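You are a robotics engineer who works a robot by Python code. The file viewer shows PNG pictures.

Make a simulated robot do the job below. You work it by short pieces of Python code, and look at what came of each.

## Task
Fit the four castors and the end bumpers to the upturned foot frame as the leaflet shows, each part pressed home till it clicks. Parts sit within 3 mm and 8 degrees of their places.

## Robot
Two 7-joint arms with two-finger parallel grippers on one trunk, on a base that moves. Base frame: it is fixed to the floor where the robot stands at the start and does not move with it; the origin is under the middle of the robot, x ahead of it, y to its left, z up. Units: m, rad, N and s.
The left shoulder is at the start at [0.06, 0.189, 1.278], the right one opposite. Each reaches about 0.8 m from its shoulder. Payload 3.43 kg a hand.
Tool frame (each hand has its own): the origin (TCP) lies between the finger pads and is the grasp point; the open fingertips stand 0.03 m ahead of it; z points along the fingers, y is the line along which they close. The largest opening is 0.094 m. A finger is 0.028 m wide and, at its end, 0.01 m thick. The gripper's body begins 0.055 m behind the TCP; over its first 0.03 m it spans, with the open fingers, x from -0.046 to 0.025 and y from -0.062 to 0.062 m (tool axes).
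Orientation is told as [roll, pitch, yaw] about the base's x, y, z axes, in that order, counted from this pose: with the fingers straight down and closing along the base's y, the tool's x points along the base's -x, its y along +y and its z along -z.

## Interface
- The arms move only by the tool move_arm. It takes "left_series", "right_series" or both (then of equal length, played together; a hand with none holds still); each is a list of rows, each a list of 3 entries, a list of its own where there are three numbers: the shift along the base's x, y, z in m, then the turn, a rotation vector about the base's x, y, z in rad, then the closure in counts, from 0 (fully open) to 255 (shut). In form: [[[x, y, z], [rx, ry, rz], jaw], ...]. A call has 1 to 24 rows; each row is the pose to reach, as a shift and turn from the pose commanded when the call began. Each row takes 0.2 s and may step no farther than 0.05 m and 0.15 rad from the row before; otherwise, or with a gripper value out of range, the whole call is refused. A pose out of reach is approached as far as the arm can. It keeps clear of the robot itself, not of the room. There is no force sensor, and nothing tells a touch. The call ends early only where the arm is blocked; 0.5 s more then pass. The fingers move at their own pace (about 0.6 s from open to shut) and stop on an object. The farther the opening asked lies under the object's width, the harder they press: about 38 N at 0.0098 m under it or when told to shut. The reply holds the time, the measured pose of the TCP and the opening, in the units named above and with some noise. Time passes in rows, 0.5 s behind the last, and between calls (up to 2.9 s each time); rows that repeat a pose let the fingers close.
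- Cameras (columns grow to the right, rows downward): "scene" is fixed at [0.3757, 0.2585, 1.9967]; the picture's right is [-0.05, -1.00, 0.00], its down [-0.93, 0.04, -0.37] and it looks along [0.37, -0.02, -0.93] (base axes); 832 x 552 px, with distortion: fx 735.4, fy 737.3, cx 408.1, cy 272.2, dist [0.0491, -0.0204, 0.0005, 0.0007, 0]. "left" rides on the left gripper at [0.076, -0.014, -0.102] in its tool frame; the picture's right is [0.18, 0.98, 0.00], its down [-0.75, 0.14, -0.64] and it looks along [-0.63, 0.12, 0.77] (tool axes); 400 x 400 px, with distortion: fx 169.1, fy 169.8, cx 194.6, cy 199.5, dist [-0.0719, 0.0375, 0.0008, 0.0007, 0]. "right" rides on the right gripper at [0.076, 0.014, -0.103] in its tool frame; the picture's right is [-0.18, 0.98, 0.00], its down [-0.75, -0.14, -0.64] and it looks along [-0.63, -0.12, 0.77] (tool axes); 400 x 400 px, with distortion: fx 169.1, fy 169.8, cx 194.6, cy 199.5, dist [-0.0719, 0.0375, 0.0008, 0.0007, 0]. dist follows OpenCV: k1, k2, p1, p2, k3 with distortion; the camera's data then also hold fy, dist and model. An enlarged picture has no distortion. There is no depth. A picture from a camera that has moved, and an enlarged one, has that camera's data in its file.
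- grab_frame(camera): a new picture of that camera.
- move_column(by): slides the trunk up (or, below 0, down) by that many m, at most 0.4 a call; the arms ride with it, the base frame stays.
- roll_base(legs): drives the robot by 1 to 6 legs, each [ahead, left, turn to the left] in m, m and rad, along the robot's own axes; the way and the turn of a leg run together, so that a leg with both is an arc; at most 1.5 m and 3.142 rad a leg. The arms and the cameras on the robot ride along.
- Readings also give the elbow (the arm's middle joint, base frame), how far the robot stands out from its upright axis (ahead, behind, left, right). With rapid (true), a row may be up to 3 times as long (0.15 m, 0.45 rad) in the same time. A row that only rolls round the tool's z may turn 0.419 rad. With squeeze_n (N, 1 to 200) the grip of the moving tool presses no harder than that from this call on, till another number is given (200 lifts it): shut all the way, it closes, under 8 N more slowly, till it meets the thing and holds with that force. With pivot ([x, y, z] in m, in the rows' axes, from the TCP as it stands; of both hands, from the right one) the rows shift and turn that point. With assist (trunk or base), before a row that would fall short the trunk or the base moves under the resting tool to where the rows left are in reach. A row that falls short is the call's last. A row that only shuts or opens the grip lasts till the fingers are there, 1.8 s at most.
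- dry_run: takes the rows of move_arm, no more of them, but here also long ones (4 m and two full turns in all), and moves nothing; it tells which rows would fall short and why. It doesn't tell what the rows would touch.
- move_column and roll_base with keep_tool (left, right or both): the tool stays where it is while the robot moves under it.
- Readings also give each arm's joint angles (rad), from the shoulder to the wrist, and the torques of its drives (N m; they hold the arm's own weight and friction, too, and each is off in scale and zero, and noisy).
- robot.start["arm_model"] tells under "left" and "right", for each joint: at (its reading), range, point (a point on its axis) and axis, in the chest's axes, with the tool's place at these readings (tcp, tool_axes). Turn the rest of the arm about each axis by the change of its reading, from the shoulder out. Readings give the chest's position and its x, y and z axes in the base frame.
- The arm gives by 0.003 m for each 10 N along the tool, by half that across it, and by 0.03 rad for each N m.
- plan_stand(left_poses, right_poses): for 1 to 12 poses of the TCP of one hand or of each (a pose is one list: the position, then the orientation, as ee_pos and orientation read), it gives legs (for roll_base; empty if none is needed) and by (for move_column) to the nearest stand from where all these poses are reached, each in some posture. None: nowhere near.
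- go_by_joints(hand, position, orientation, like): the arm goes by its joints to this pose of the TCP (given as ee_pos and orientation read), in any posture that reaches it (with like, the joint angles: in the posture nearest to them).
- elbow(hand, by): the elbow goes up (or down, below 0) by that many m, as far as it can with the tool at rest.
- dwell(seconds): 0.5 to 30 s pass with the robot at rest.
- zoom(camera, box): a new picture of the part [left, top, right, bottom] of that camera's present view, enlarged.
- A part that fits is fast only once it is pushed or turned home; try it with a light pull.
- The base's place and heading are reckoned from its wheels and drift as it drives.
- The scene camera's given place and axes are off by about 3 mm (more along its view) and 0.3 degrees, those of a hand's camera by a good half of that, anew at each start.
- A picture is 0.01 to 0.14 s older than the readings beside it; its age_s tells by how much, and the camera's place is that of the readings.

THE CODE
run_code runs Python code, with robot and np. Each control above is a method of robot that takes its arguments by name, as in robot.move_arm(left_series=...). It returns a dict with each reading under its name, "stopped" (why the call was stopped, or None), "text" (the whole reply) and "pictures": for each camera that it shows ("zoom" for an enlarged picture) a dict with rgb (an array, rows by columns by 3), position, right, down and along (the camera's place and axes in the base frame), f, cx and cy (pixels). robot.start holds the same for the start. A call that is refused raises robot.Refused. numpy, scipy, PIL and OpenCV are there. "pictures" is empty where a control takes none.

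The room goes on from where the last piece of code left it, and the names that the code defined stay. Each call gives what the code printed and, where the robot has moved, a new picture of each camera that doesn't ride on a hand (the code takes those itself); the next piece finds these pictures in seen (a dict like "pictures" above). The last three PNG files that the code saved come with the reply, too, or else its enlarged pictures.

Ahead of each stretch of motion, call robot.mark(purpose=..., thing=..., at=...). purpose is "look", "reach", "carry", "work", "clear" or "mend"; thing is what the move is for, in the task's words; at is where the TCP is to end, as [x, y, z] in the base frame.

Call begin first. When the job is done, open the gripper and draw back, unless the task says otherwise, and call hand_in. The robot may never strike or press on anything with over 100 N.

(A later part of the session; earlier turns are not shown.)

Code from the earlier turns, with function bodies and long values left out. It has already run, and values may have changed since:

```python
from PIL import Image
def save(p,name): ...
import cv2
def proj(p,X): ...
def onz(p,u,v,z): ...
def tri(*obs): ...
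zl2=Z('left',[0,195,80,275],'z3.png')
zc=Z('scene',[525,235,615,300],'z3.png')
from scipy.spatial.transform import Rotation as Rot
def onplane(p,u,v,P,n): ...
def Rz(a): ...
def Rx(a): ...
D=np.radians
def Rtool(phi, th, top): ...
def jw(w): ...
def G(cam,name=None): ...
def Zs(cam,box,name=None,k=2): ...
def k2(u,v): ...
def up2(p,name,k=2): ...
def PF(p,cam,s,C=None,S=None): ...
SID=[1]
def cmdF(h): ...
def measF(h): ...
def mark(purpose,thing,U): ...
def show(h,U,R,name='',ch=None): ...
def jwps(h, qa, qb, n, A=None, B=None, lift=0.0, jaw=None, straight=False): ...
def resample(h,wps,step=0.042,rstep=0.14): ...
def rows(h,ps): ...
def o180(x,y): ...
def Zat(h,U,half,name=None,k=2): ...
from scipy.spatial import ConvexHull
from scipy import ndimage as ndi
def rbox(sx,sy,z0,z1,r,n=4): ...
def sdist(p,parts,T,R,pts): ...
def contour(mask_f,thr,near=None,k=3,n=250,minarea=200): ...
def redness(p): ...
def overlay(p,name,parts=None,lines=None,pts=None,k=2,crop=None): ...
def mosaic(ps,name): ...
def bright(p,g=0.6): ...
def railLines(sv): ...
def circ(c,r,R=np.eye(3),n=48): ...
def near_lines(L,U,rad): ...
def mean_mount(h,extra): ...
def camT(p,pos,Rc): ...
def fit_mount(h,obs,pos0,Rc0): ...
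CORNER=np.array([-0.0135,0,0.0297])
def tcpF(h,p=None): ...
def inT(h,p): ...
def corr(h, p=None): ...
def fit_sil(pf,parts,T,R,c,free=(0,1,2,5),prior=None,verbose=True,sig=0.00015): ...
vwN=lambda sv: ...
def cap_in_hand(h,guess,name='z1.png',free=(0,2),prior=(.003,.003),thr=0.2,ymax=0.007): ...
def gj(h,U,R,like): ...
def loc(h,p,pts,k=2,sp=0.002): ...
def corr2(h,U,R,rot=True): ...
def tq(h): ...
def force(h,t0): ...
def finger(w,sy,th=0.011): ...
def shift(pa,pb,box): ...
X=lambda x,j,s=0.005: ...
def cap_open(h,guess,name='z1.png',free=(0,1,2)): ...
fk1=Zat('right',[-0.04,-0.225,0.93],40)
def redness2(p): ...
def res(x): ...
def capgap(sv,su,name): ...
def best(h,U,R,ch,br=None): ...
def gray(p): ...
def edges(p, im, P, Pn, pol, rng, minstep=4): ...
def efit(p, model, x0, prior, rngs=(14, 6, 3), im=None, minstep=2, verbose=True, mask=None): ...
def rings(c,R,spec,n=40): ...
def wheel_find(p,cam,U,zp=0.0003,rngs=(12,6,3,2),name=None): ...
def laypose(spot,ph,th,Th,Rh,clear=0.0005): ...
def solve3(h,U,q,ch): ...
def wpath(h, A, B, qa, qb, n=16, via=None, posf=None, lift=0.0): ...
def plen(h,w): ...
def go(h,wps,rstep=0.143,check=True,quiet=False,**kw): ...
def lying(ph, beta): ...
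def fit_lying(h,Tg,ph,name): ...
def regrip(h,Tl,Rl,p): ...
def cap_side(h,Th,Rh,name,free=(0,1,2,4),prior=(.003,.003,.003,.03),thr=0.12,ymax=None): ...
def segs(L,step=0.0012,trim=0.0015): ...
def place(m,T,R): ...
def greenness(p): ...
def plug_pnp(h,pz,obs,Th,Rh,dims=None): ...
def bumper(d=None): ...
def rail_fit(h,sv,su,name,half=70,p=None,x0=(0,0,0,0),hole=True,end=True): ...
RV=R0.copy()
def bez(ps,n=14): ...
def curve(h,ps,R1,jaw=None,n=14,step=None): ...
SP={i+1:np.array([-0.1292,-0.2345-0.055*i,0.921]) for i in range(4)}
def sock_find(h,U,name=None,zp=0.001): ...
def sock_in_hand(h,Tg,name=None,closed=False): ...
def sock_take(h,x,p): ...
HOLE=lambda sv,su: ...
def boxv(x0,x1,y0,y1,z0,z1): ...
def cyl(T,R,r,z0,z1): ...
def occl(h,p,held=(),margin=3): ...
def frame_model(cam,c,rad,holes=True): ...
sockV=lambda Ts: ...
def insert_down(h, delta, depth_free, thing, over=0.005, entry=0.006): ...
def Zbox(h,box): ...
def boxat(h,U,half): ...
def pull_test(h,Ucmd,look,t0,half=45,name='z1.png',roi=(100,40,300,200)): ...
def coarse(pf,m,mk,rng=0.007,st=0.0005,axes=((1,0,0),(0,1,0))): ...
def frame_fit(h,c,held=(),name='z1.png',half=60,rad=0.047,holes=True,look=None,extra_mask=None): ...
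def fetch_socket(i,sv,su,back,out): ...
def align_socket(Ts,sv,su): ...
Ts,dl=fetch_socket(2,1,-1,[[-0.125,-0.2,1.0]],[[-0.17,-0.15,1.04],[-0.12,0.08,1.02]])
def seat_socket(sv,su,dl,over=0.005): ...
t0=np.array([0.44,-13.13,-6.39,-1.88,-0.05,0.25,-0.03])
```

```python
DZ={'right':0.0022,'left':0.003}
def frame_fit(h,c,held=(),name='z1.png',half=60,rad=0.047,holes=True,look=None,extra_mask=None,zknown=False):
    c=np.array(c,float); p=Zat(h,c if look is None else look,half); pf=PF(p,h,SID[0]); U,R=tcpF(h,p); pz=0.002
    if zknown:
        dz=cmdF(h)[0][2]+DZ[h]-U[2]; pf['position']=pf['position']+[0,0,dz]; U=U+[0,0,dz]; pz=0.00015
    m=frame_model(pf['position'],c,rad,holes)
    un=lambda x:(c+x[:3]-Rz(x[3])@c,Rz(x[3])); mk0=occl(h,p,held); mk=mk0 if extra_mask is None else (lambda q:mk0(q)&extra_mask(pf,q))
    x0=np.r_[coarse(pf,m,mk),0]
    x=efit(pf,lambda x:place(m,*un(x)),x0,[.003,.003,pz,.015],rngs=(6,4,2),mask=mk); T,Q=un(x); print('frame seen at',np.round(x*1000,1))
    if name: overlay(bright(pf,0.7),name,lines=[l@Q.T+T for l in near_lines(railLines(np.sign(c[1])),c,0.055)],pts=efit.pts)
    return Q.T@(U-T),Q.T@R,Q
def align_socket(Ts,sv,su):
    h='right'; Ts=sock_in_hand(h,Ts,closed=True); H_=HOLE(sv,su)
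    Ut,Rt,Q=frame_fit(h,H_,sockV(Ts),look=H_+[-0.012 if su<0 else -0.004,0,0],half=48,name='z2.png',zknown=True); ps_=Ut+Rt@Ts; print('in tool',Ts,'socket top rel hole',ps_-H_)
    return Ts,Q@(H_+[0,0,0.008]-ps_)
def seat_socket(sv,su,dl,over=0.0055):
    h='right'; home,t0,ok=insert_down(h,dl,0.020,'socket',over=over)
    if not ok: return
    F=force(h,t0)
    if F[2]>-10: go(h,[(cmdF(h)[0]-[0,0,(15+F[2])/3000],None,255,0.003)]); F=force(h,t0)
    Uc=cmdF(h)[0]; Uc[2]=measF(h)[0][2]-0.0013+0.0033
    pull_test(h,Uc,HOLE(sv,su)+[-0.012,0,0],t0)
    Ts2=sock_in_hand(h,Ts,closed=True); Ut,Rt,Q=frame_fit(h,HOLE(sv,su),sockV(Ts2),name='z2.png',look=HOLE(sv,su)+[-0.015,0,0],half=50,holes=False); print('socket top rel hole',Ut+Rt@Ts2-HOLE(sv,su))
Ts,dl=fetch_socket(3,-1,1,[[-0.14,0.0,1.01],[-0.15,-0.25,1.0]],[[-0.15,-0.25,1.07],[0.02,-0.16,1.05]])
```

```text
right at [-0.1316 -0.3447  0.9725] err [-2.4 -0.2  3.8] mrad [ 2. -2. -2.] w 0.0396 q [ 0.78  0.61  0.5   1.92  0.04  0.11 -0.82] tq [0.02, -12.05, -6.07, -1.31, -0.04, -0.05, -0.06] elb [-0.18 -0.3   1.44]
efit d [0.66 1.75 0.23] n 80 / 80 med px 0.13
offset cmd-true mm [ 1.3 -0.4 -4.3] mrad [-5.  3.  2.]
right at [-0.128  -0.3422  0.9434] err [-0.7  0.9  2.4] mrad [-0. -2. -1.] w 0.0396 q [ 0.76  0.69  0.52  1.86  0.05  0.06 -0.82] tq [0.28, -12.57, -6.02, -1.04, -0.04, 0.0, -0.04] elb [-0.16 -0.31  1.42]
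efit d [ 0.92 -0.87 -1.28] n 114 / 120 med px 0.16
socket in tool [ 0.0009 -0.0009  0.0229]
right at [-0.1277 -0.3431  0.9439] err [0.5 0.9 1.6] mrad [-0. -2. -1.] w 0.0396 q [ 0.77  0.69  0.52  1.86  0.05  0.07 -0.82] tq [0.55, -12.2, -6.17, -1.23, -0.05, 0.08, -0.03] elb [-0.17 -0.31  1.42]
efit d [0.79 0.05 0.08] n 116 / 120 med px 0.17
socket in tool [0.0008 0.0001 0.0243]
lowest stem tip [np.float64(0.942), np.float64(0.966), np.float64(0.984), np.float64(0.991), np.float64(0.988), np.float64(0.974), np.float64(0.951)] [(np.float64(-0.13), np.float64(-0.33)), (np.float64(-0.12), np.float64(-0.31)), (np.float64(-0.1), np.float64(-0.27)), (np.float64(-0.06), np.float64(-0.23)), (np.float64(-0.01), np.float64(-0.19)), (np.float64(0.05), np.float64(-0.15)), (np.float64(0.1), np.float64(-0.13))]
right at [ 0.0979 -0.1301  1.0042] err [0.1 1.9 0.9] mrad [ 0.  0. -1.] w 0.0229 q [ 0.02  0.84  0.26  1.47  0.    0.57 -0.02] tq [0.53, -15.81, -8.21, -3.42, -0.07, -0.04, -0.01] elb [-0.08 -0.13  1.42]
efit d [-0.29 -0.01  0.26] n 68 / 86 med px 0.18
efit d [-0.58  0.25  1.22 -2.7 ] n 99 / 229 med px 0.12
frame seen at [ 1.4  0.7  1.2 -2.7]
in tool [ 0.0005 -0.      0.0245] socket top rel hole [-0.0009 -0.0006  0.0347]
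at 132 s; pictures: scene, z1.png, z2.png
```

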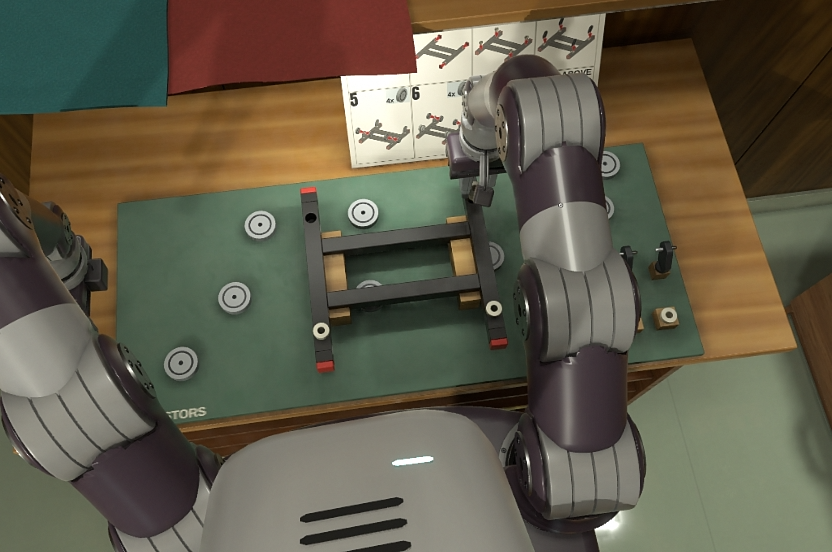

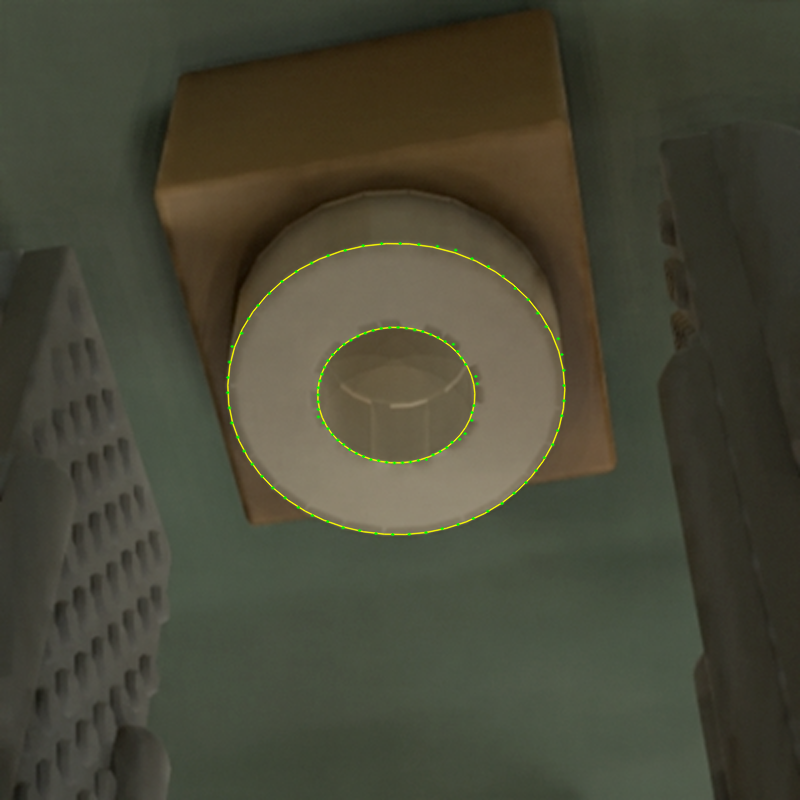

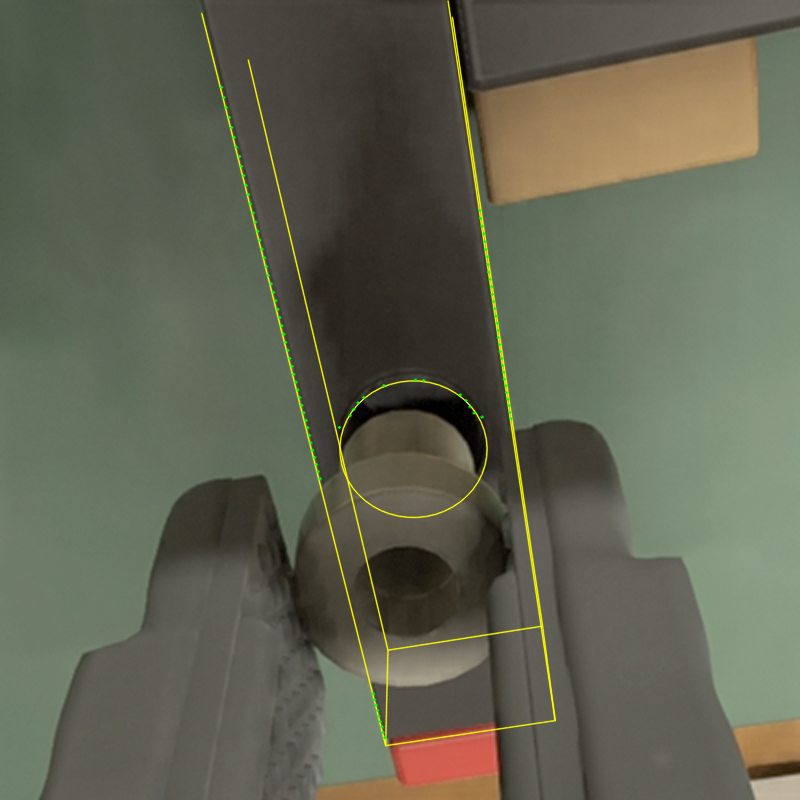

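```python
seat_socket(-1,1,dl-[0.0007,0,0])
```

```text
right at [ 0.0985 -0.1306  0.9912] err [0.5 0.8 0.7] mrad [ 2. -0. -1.] w 0.0229 q [ 0.02  0.87  0.27  1.45  0.01  0.56 -0.02] tq [0.81, -15.79, -8.39, -3.74, -0.17, -0.1, -0.06] elb [-0.08 -0.13  1.41]
force by hand ~ [ 0.5 -0.7  0. ]
right at [ 0.0976 -0.1294  0.977 ] err [-0.4  2.   6. ] mrad [-0. -2. -1.] w 0.0229 q [ 0.02  0.91  0.27  1.42  0.01  0.53 -0.02] tq [1.1, -11.12, -5.92, -2.73, -0.1, -0.22, -0.06] elb [-0.07 -0.13  1.39]
force by hand ~ [ 1.6 -1.  -9.7]
force by hand ~ [ 1.6 -1.  -9.7]
right at [ 0.0976 -0.1294  0.977 ] err [-0.4  2.   7.7] mrad [ 2. -2. -1.] w 0.0229 q [ 0.02  0.91  0.27  1.42  0.01  0.53 -0.02] tq [1.36, -9.19, -4.53, -2.19, -0.36, -0.45, 0.02] elb [-0.07 -0.13  1.39]
force by hand ~ [  2.5  -2.1 -15. ]
right at [ 0.0971 -0.13    0.9768] err [-0.8  1.4 -2.2] mrad [ 0.  0. -2.] w 0.0229 q [ 0.02  0.9   0.28  1.44  0.01  0.53 -0.02] tq [1.94, -18.98, -9.96, -3.97, -0.55, 0.28, -0.04] elb [-0.07 -0.13  1.4 ]
force by hand ~ [-1.7 -3.5  7.8]
hand moved mm [-0.5 -0.6 -0.2] picture shift px [ 0.5 -0.1]
efit d [ 0.08 -0.01 -0.12] n 86 / 86 med px 0.19
efit d [-0.34 -0.25  0.33 -3.48] n 71 / 169 med px 0.12
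frame seen at [ 3.2 -0.2  0.3 -3.5]
socket top rel hole [-0.0005  0.0002  0.0089]
at 136 s; pictures: scene, z1.png, z2.png
```

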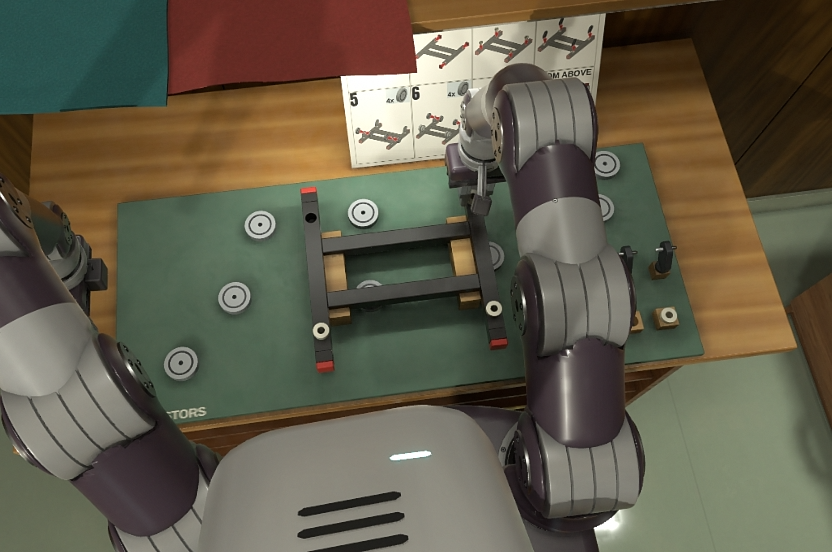

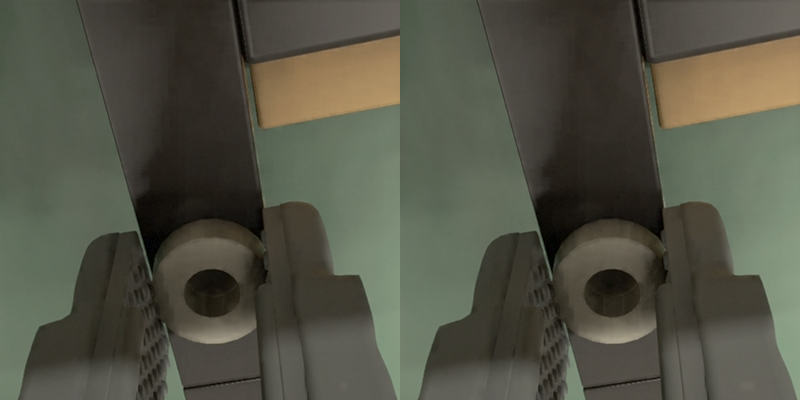

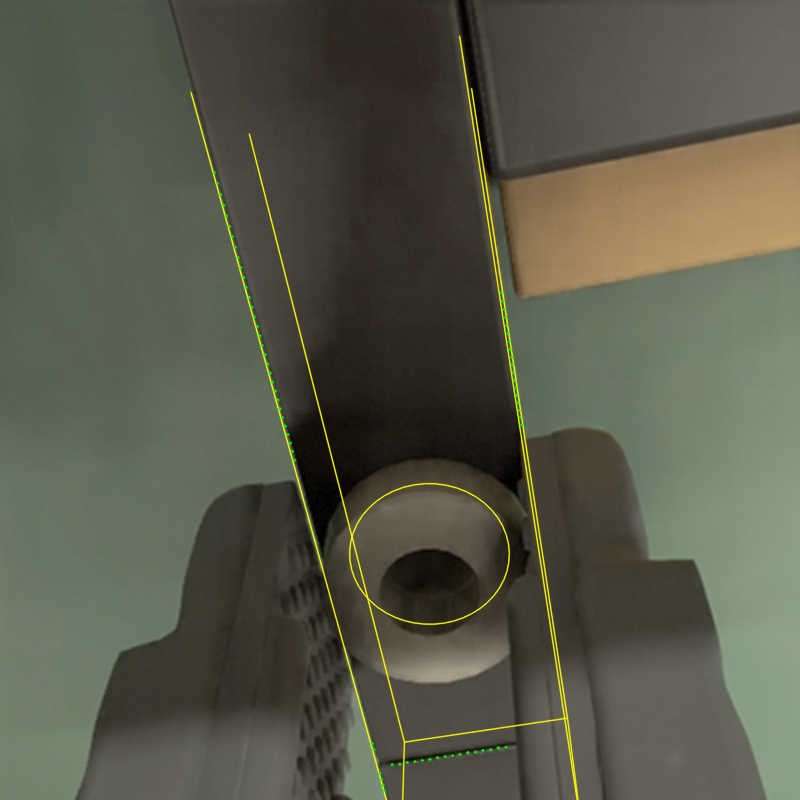

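```python
_fm=frame_model
def frame_model(cam,c,rad,holes=True):
    m=_fm(cam,c,rad,holes)
    if c[0]>0 and cam[0]<0.05:
        sv=np.sign(c[1]); e=segs([((0.0573,sv*0.114,0.9448),(0.0573,sv*0.092,0.9448),(1,0,0),1)],0.0007,0.0005)
        m=tuple(np.concatenate([a,b]) for a,b in zip(m,e))
    return m
Ts,dl=fetch_socket(4,1,1,[[0.0,-0.2,1.04],[-0.13,-0.33,1.05]],[[-0.17,-0.2,1.04],[-0.08,0.0,1.02]])
```

```text
right at [-0.1298 -0.3976  0.9687] err [-0.6  1.9  0. ] mrad [ 0.  0. -2.] w 0.0396 q [ 0.88  0.67  0.48  1.76  0.01  0.24 -0.88] tq [-0.03, -13.18, -7.1, -1.9, -0.05, 0.11, 0.0] elb [-0.2  -0.32  1.43]
efit d [0.7  2.27 0.25] n 78 / 80 med px 0.14
offset cmd-true mm [ 0.  -1.8 -1.9] mrad [-4.  1.  3.]
right at [-0.1298 -0.3983  0.9446] err [-1.3  0.7  1.1] mrad [ 0.  0. -2.] w 0.0396 q [ 0.88  0.74  0.5   1.72  0.01  0.19 -0.88] tq [0.34, -13.58, -6.66, -1.65, -0.1, -0.05, 0.01] elb [-0.18 -0.33  1.41]
efit d [ 0.1  -0.48 -0.59] n 113 / 120 med px 0.33
socket in tool [ 0.0001 -0.0005  0.0236]
lowest stem tip [np.float64(0.94), np.float64(0.958), np.float64(0.968), np.float64(0.971), np.float64(0.968), np.float64(0.96), np.float64(0.951)] [(np.float64(-0.13), np.float64(-0.38)), (np.float64(-0.13), np.float64(-0.32)), (np.float64(-0.13), np.float64(-0.24)), (np.float64(-0.1), np.float64(-0.14)), (np.float64(-0.06), np.float64(-0.05)), (np.float64(0.01), np.float64(0.05)), (np.float64(0.1), np.float64(0.13))]
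right at [0.0974 0.1287 1.0033] err [0.3 0.7 0.7] mrad [ 3.  1. -2.] w 0.0229 q [-0.51  1.09  0.1   1.16  0.    0.78  0.51] tq [0.46, -17.14, -9.12, -4.48, -0.04, 0.06, -0.04] elb [-0.09  0.02  1.38]
efit d [ 0.39  0.27 -0.62] n 71 / 86 med px 0.76
efit d [ 0.11 -0.16  1.57 -4.67] n 125 / 260 med px 0.07
frame seen at [ 1.6 -0.7  1.6 -4.7]
in tool [0.0005 0.0003 0.023 ] socket top rel hole [-0.001  -0.0011  0.0353]
at 146 s; pictures: scene, z1.png, z2.png
```

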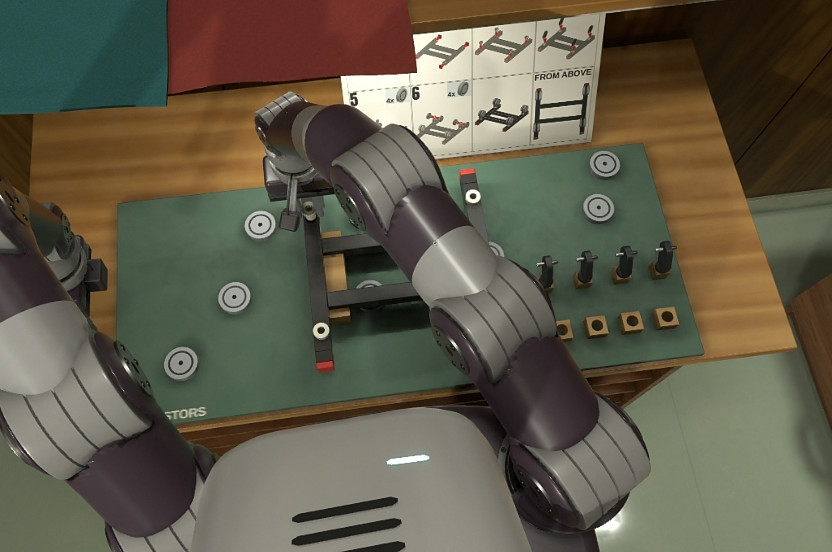

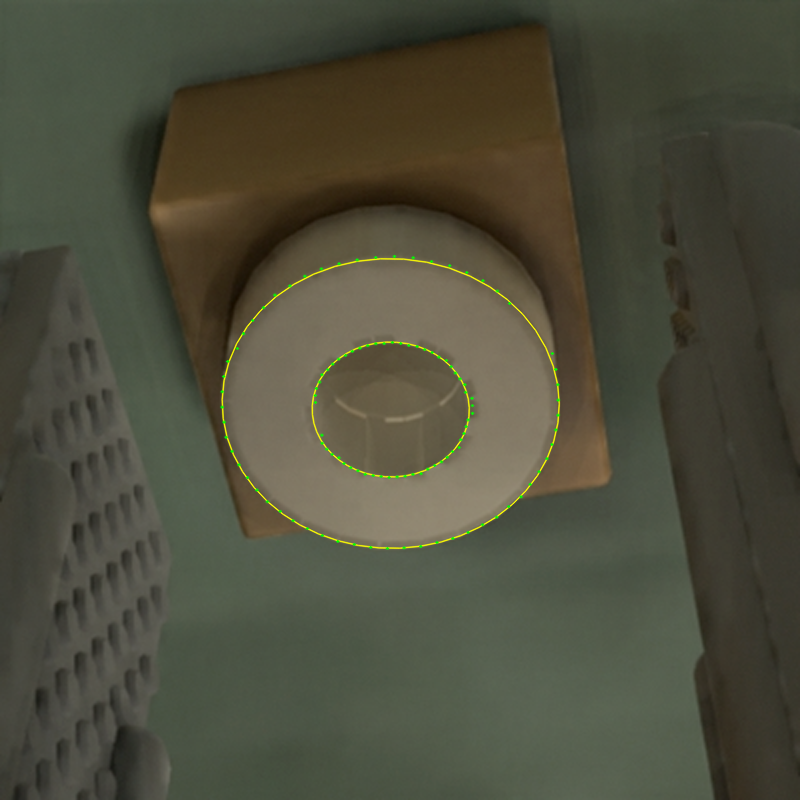

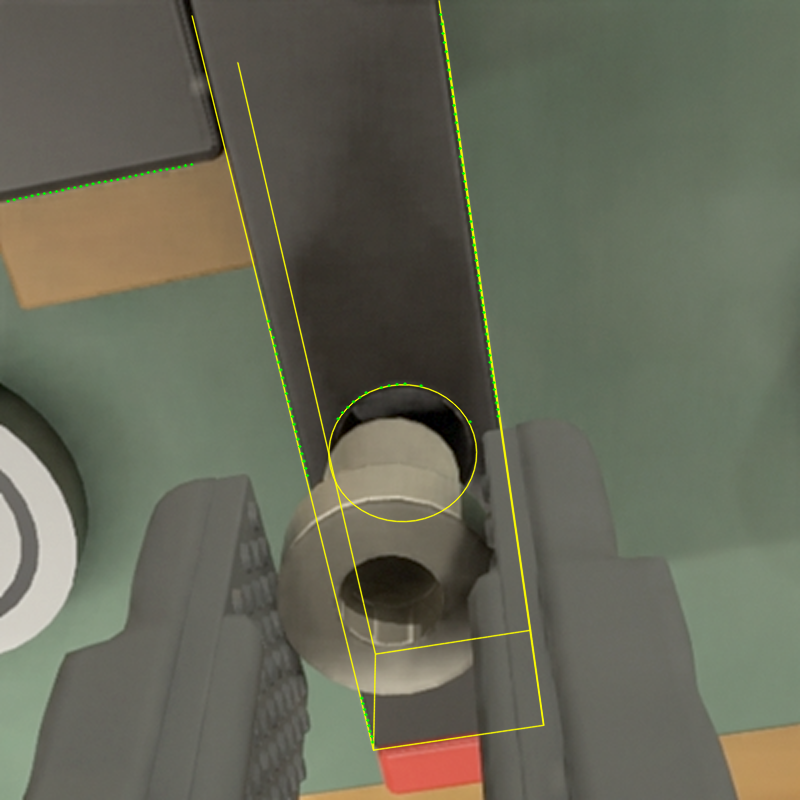

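```python
Ts=np.array([0.0002,0,0.0236])
seat_socket(1,1,dl+[-0.0003,0.0003,0.0006],over=0.0072)
fz=Zat('scene',[-0.04,-0.31,0.93],42,'z3.png')
```

```text
right at [0.097  0.1297 0.991 ] err [-0.8  0.4  1.1] mrad [ 3. -1. -2.] w 0.0229 q [-0.51  1.12  0.1   1.14  0.    0.78  0.51] tq [0.53, -16.91, -9.26, -4.52, -0.06, 0.08, -0.03] elb [-0.09  0.02  1.37]
force by hand ~ [ 0.1 -0.1 -0. ]
right at [0.0969 0.1297 0.9753] err [-0.9  0.4  6.6] mrad [-0. -2. -1.] w 0.0229 q [-0.51  1.16  0.11  1.1  -0.    0.76  0.52] tq [-1.01, -10.35, -4.7, -1.95, 0.43, -0.18, -0.05] elb [-0.09  0.03  1.35]
force by hand ~ [ -0.4   3.2 -13.5]
force by hand ~ [ -0.4   3.2 -13.5]
right at [0.0968 0.1297 0.9754] err [-1.   0.4 -1.9] mrad [ 0.  0. -1.] w 0.0229 q [-0.51  1.15  0.11  1.12  0.    0.76  0.52] tq [-0.65, -19.89, -10.14, -4.43, 0.3, 0.72, -0.02] elb [-0.09  0.02  1.36]
force by hand ~ [-4.1  0.2  6.6]
hand moved mm [-0.1  0.   0.1] picture shift px [0.  0.1]
efit d [-0.46 -0.02  0.29] n 67 / 86 med px 0.30
efit d [-0.64  0.03  2.99 -1.26] n 99 / 200 med px 0.16
frame seen at [ 1.9  0.5  3.  -1.3]
socket top rel hole [0.0011 0.0001 0.007 ]
at 150 s; pictures: scene, z1.png, z2.png, z3.png
```

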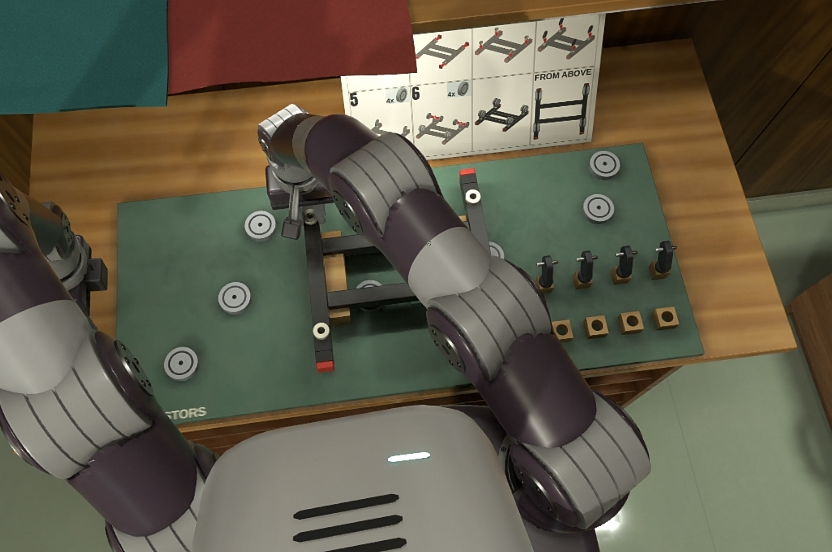

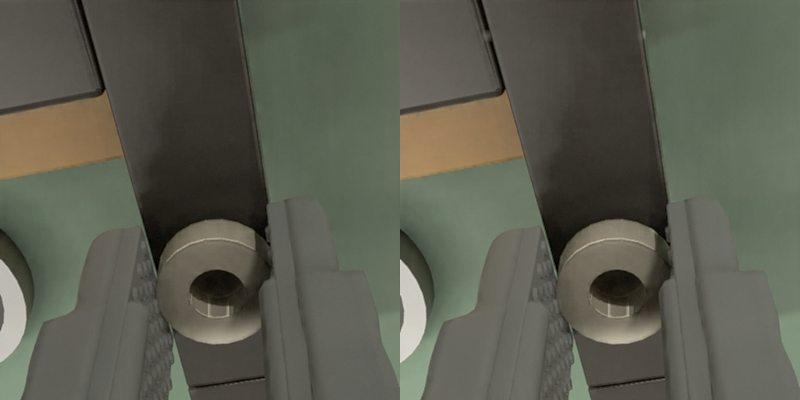

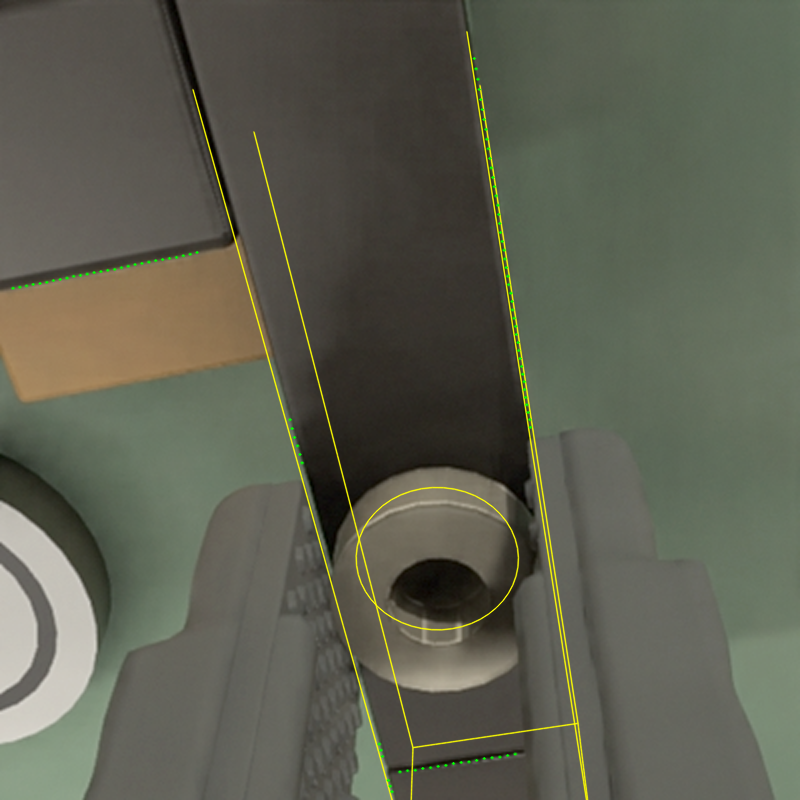

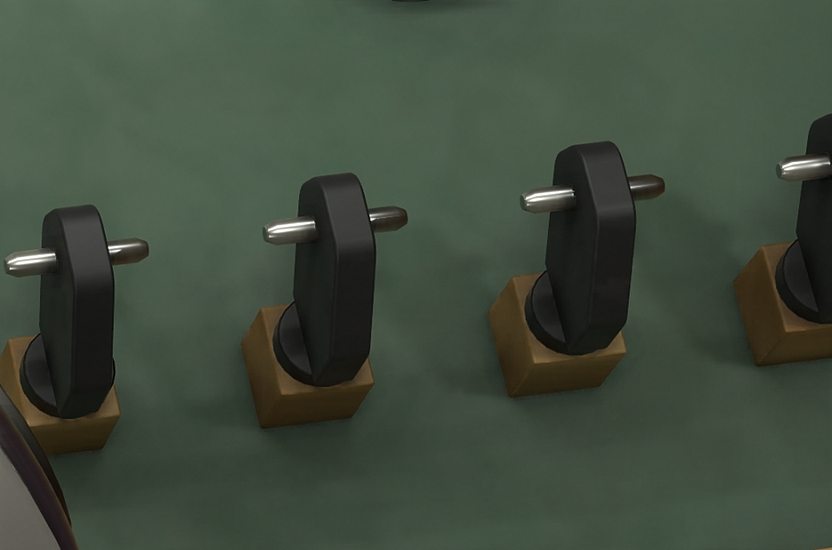

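```python
def crop(p,box,k,name,g=0.5):
    im=Image.fromarray(bright(p,g)['rgb']).crop(box); im.resize((im.width*k,im.height*k),Image.BICUBIC).save(name)
crop(zl2,(0,150,200,300),5,'z1.png')
up2(bright(fk1,0.5),'z2.png')
gl=G('left'); print(proj(PF(gl,'left',2),[-0.04,-0.3,0.94]))
f3=Zat('scene',[-0.04,-0.40,0.93],24); save(bright(f3,0.5),'z3.png')
```

```text
[155.3565 351.7638]
at 150 s; pictures: z1.png, z2.png, z3.png
```

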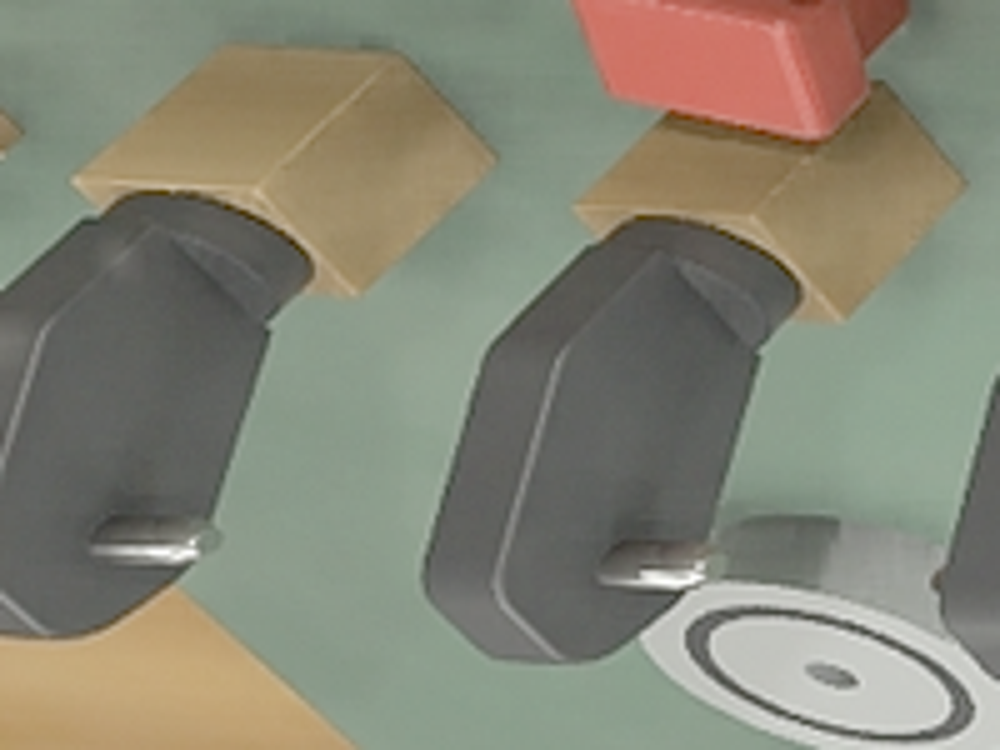

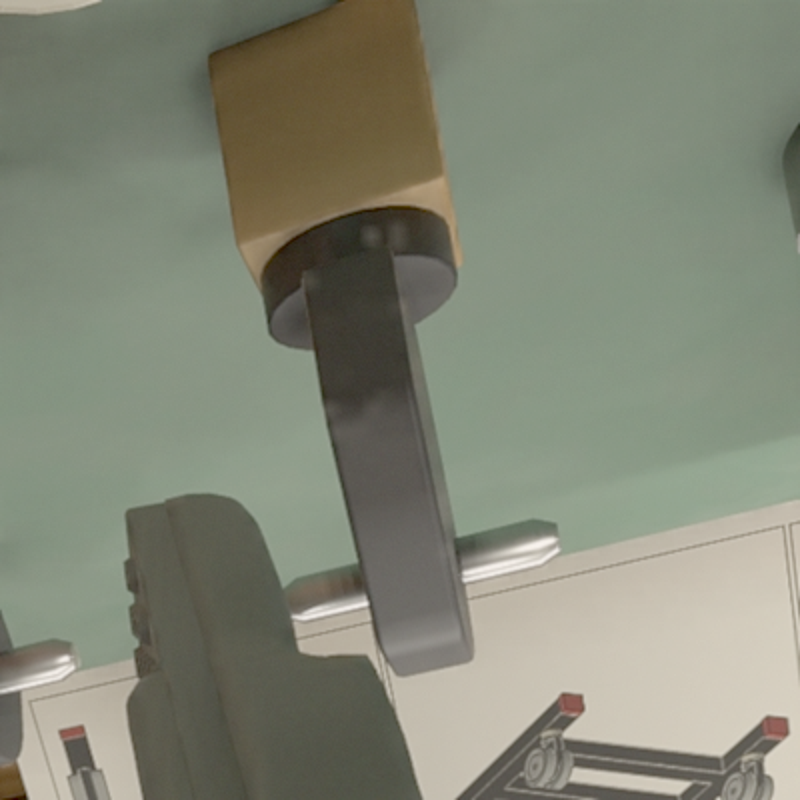

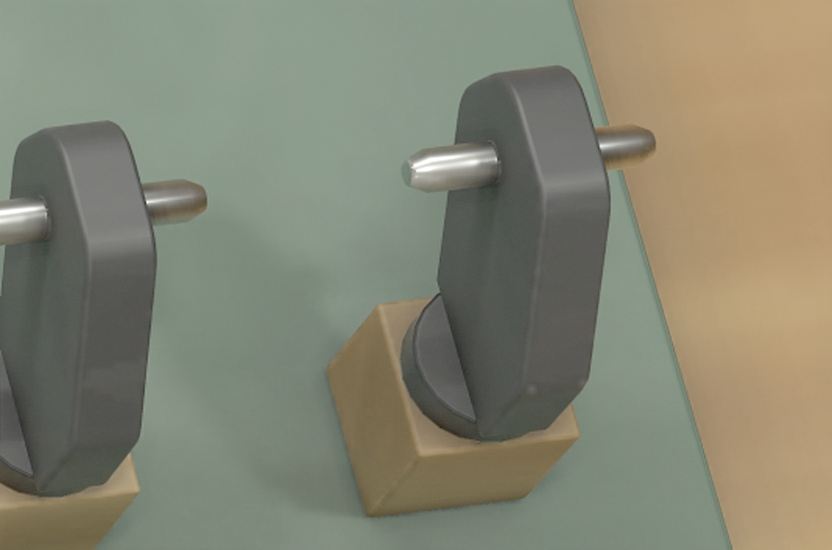

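```python
pA=PF(zl2,'left',0); pB=PF(f3,'scene',None); pC=PF(zc,'scene',None)
cv=lambda x,y:((x+0.5)/5-0.5,(y+0.5)/5-0.5+150)
print('axle2 tip',tri((pA,*cv(712,565)),(pC,471,211)),'root',tri((pA,*cv(607,568)),(pC,535,205)))
for q in [(663,250),(562,350),(498,595),(552,655),(610,652),(690,595),(757,357),(607,568)]: print('A',q,onplane(pA,*cv(*q),[0,-0.280,0],[0,1,0]))
print('block',[onplane(pA,*cv(*q),[0,-0.2735,0],[0,1,0]) for q in[(752,215),(843,320),(966,182)]])
for q in [(408,175),(495,162),(655,143)]: print('axle4',onz(pB,*q,0.9508))
print('block4',[onz(pB,*q,0.9128) for q in[(379,305),(420,453),(579,436)]])
for q in [(480,435),(527,385),(543,190),(512,75),(470,85),(458,130),(438,283),(442,297)]: print('B',q,onplane(pB,*q,[0,-0.4003,0],[0,1,0]))
pD=PF(fk1,'right',1)
for q in [(560,540),(285,600),(460,560),(362,590)]: print('axle1',onplane(pD,*k2(*q),[-0.0325,0,0],[1,0,0]))
```

```text
axle2 tip (array([-0.0331, -0.2703,  0.9504]), [5.3880739228383685e-05, 5.388073922837411e-05]) root (array([-0.0341, -0.2815,  0.9522]), [1.007797593208041e-05, 1.0077975932174021e-05])
A (663, 250) [-0.0636 -0.28    0.9236]
A (562, 350) [-0.064  -0.28    0.9398]
A (498, 595) [-0.0453 -0.28    0.9635]
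A (552, 655) [-0.0328 -0.28    0.9641]
A (610, 652) [-0.0262 -0.28    0.9594]
A (690, 595) [-0.0227 -0.28    0.9486]
A (757, 357) [-0.0409 -0.28    0.9239]
A (607, 568) [-0.0357 -0.28    0.9531]
block [array([-0.0635, -0.2735,  0.9174]), array([-0.041 , -0.2735,  0.9175]), array([-0.0414, -0.2735,  0.8942])]
axle4 [-0.0335 -0.3937  0.9508]
axle4 [-0.0332 -0.4058  0.9508]
axle4 [-0.0334 -0.4279  0.9508]
block4 [array([-0.0374, -0.4007,  0.9128]), array([-0.0597, -0.4007,  0.9128]), array([-0.0602, -0.423 ,  0.9128])]
B (480, 435) [-0.0658 -0.4003  0.9346]
B (527, 385) [-0.0664 -0.4003  0.9536]
B (543, 190) [-0.0474 -0.4003  0.9754]
B (512, 75) [-0.0311 -0.4003  0.9761]
B (470, 85) [-0.0264 -0.4003  0.9626]
B (458, 130) [-0.0296 -0.4003  0.955 ]
B (438, 283) [-0.0435 -0.4003  0.935 ]
B (442, 297) [-0.0456 -0.4003  0.935 ]
axle1 [-0.0325 -0.2085  0.9494]
axle1 [-0.0325 -0.242   0.9485]
axle1 [-0.0325 -0.2202  0.9488]
axle1 [-0.0325 -0.2323  0.9496]
at 150 s; pictures: none, as the robot has not moved
```

```python
FP={i+1:np.array([-0.0485,-0.2255-0.0617*i,0.913]) for i in range(4)}
PROF=np.array([(-0.012,0.006),(-0.012,0.0235),(0.006,0.047),(0.018,0.048),(0.026,0.043),(0.0285,0.033),(0.0105,0.006)])
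RY_=Rx(np.pi/2)
def forkV():
    return [np.array([[u,s*0.005,z] for u,z in PROF for s in(-1,1)]),cyl(np.zeros(3),np.eye(3),0.011,0,0.006),cyl(np.array([0.015,0,0.037]),RY_,0.003,-0.017,0.017),cyl(np.zeros(3),np.eye(3),0.005,-0.02,0)]
def fork_grip(lean):
    R=Rtool(0,D(lean),False); fc=np.array([0.009+0.013*np.tan(D(lean)),0,0.024]); return R,fc-R@CORNER
RK,OK_=fork_grip(12)
h='right'; mark('clear','socket',cmdF(h)[0]+[-0.02,0,0.02]); go(h,[(None,None,jw(0.042))],quiet=True)
Uc=cmdF(h)[0]; Upre=FP[1]+OK_+[-0.008,0,0.030]
mark('reach','castor fork',FP[1]+OK_)
pts=bez([Uc,Uc+[-0.015,-0.005,0.035],[-0.02,-0.05,1.03],Upre+[0,0.02,0.03],Upre],14)
w=[(U,Rtool(0,D(12*max(0,(i-7)/6)),False)) for i,U in enumerate(pts)]; print([np.round(U,3) for U in pts[::2]])
go(h,w)
p1=Zat(h,FP[1]+[0.003,0,0.015],45); pf=PF(p1,h,2); overlay(bright(pf,0.55),'z1.png',[V+FP[1] for V in forkV()[:3]]); up2(bright(p1,0.55),'z2.png')
```

```text
[array([0.091, 0.123, 0.987]), array([0.066, 0.086, 1.002]), array([0.033, 0.026, 1.013]), array([-0.001, -0.045,  1.018]), array([-0.03 , -0.116,  1.018]), array([-0.052, -0.176,  1.013]), array([-0.063, -0.216,  1.001])]
right at [-0.0652 -0.2254  0.9951] err [-1.   0.1  1.9] mrad [ 4. -1.  0.] w 0.0418 q [ 0.39 -0.05  1.34  1.56  0.66  0.14 -1.04] tq [0.01, -7.8, -7.63, -2.44, -0.1, -0.15, 0.01] elb [-0.21 -0.18  1.44]
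at 153 s; pictures: scene, z1.png, z2.png
```

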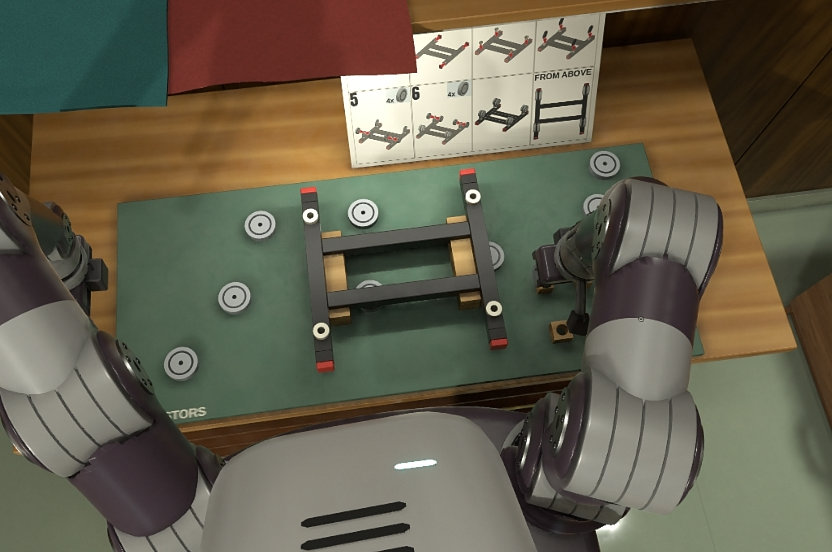

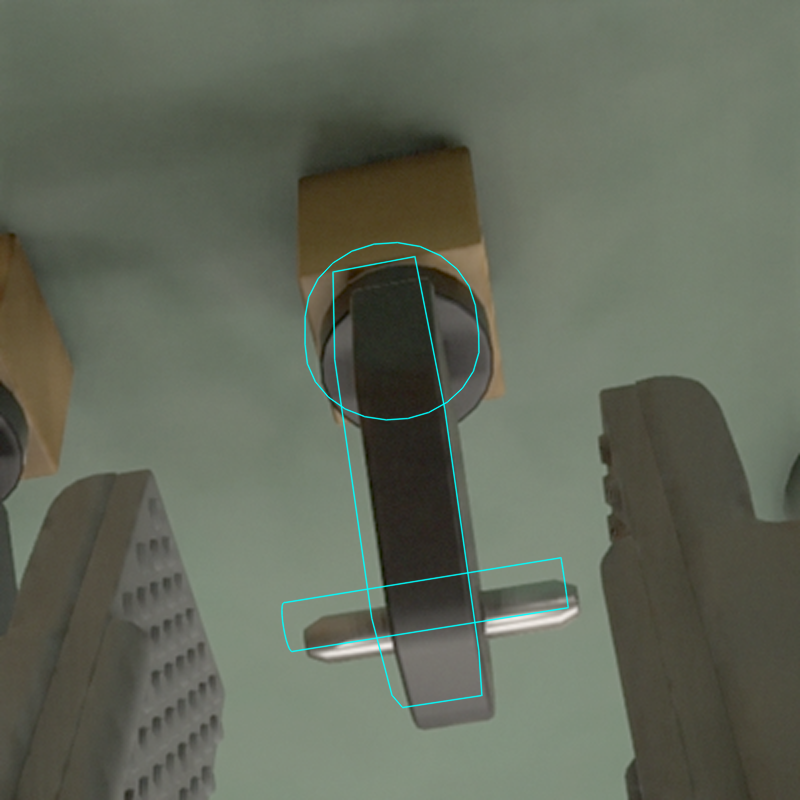

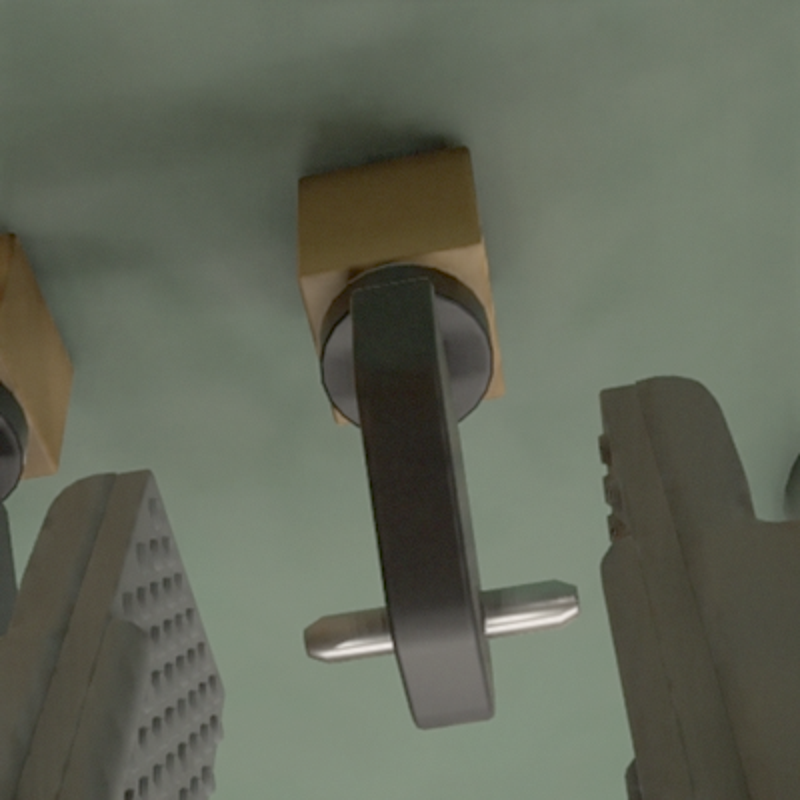

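```python
def sil_model(p,parts,T,R,pols,step=0.0007,margin=1.0):
    # silhouette samples in the part's own frame
    W=[V@R.T+T for V in parts]; UV=[proj(p,V) for V in W]; Hs=[ConvexHull(u) for u in UV]; P=[];Tn=[];O=[];pl=[];ids=[]
    for k,(V,Hh) in enumerate(zip(W,Hs)):
        if pols[k] is None: continue
        vs=Hh.vertices; cen=V.mean(0)
        for a,b in zip(vs,np.roll(vs,-1)):
            l=np.linalg.norm(V[b]-V[a]); lp=np.linalg.norm(UV[k][b]-UV[k][a])
            if lp<0.5: continue
            n=max(1,int(lp/4)); t=(V[b]-V[a])/l
            for s in (np.arange(n)+0.5)/n:
                X=V[a]+(V[b]-V[a])*s; q=proj(p,X)
                if any((E.equations[:,:2]@q+E.equations[:,2]).max()<margin for j,E in enumerate(Hs) if j!=k): continue
                o=np.cross(t,X-p['position']); o/=np.linalg.norm(o); o*=np.sign(o@(X-cen))
                P.append(R.T@(X-T));Tn.append(R.T@t);O.append(R.T@o);pl.append(pols[k]);ids.append(k)
    sil_model.ids=np.array(ids); return np.array(P),np.array(Tn),np.array(O),np.array(pl)
def forkV(trail=0.015,ha=0.037,stem=True):
    ax=np.vstack([cyl(np.array([trail,0,ha]),RY_,0.003,-0.0143,0.0143),cyl(np.array([trail,0,ha]),RY_,0.0018,-0.017,0.017)])
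    st=np.vstack([cyl(np.zeros(3),np.eye(3),0.005,-0.0175,0),cyl(np.zeros(3),np.eye(3),0.004,-0.02,0)])
    return [np.array([[u,s*0.0049,z] for u,z in PROF for s in(-1,1)]),cyl(np.zeros(3),np.eye(3),0.011,0,0.006),ax]+([st] if stem else [])
def loggray(p): return 60*np.log(gray(p)+8)
def fork_fit(pf,T,R,mk=None,pols=(1,1,0),prior=(.003,.003,.0003,.03),do_coarse=True,parts=None,axes=((1,0,0),(0,1,0)),name=None,up=np.array([0,0,1.])):
    parts=parts or forkV(stem=False); T=np.array(T,float)
    if do_coarse: T=T+coarse(pf,place(sil_model(pf,parts,T,R,pols),T,R),mk,axes=axes)
    for rg in((5,3),(2,2)):
        m=sil_model(pf,parts,T,R,pols); un=lambda x:(T+x[:3],Rot.from_rotvec(up*x[3]).as_matrix()@R)
        x=efit(pf,lambda x:place(m,*un(x)),np.zeros(4),prior,rngs=rg,mask=mk,im=loggray(pf),minstep=1.5,verbose=rg[0]==2); T,R=un(x)
    if name: overlay(bright(pf,0.55),name,[V@R.T+T for V in parts],pts=efit.pts)
    return T,R
def PFz(h,p):
    pf=PF(p,h,SID[0]); U,R=tcpF(h,p); dz=cmdF(h)[0][2]+DZ[h]-U[2]; pf['position']=pf['position']+[0,0,dz]; return pf,U+[0,0,dz],R
pf,Ut,Rt=PFz(h,p1)
Tk,Rk=fork_fit(pf,FP[1],np.eye(3),occl(h,p1),name='z1.png'); print(Tk,np.degrees(np.arctan2(Rk[1,0],Rk[0,0])))
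Tk2,_=fork_fit(pf,Tk,Rk,occl(h,p1),pols=(None,1,None),prior=(.003,.003,.0001,.0001),do_coarse=False); print('collar only',Tk2)
Tk3,_=fork_fit(pf,Tk,Rk,occl(h,p1),pols=(None,None,0),prior=(.003,.003,.0001,.03),do_coarse=False); print('axle only',Tk3)
```

```text
efit d [ 0.12 -0.01 -0.18 -0.01] n 166 / 174 med px 0.19
[-0.0448 -0.2241  0.9122] -0.08309098378267116
efit d [-0.02  0.    0.01  0.  ] n 44 / 44 med px 0.17
collar only [-0.046  -0.2241  0.9141]
efit d [ 0.02 -0.06 -0.02  2.22] n 62 / 62 med px 0.38
axle only [-0.044  -0.2242  0.9114]
at 153 s; pictures: z1.png
```

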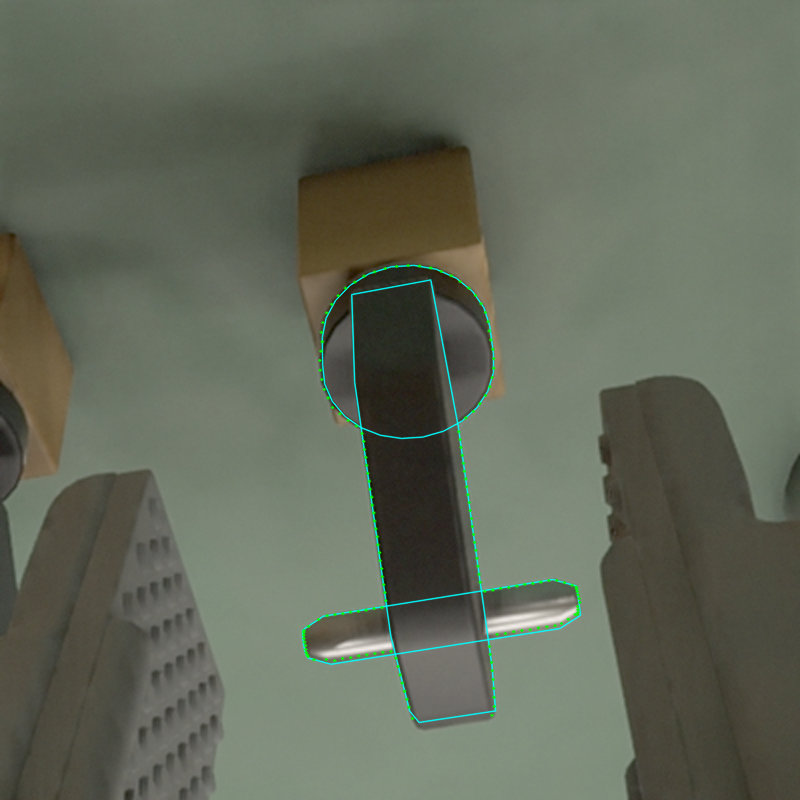

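```python
def fork_in_hand(h,Tg,Rg,name,closed=False,stem=False,do_coarse=True,prior=None):
    g=G(h); c=proj(inT(h,g),Tg+Rg@[0.003,0,0.008 if not stem else -0.002]); p=Zs(h,[c[0]-45,c[1]-45,c[0]+45,c[1]+45]); pt=inT(h,p)
    parts=forkV(stem=stem); pols=(1,1,0)+((0,) if stem else ())
    T,R=fork_fit(pt,Tg,Rg,occl(h,p,margin=1.5),pols=pols,parts=parts,prior=prior or (.002,.002,.0005,.01 if closed else .03),axes=(Rg[:,0],Rg[:,1]),name=name,up=Rg[:,2],do_coarse=do_coarse); return T,R
def axle_clear(T,R): return -( (T+R@[0.015,0,0.037])[0]+0.003+0.014)
Ug=np.r_[Tk[:2]-[0.0005,0],0.913]+OK_-[0.001,0,0]; C=corr2(h,Ut,Rt,rot=False)
go(h,[C(Ug+[-0.002,0,0.010],RK,None,0.02),C(Ug,RK,None,0.01)])
Tf,Rf=fork_in_hand(h,RK.T@(-OK_+[0.001,0,0]),RK.T,'z1.png'); print('fork in tool',Tf,'wanted',RK.T@(-OK_+[0.001,0,0]),'axle clearance',axle_clear(Tf,Rf))
```

```text
offset cmd-true mm [-0.7 -0.4 -2.2] mrad [-6.  3.  0.]
right at [-0.0561 -0.2233  0.9625] err [-1.6  1.3  1.5] mrad [ 3. -1.  0.] w 0.0418 q [ 0.37  0.02  1.46  1.37  0.71  0.12 -1.07] tq [0.22, -8.56, -7.33, -2.86, 0.01, -0.14, -0.01] elb [-0.2  -0.19  1.41]
efit d [ 0.    0.01  0.02 -0.05] n 191 / 203 med px 0.29
fork in tool [ 0.0001 -0.0004  0.0519] wanted [0.002  0.     0.0509] axle clearance 0.005257598207310572
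at 155 s; pictures: scene, z1.png
```

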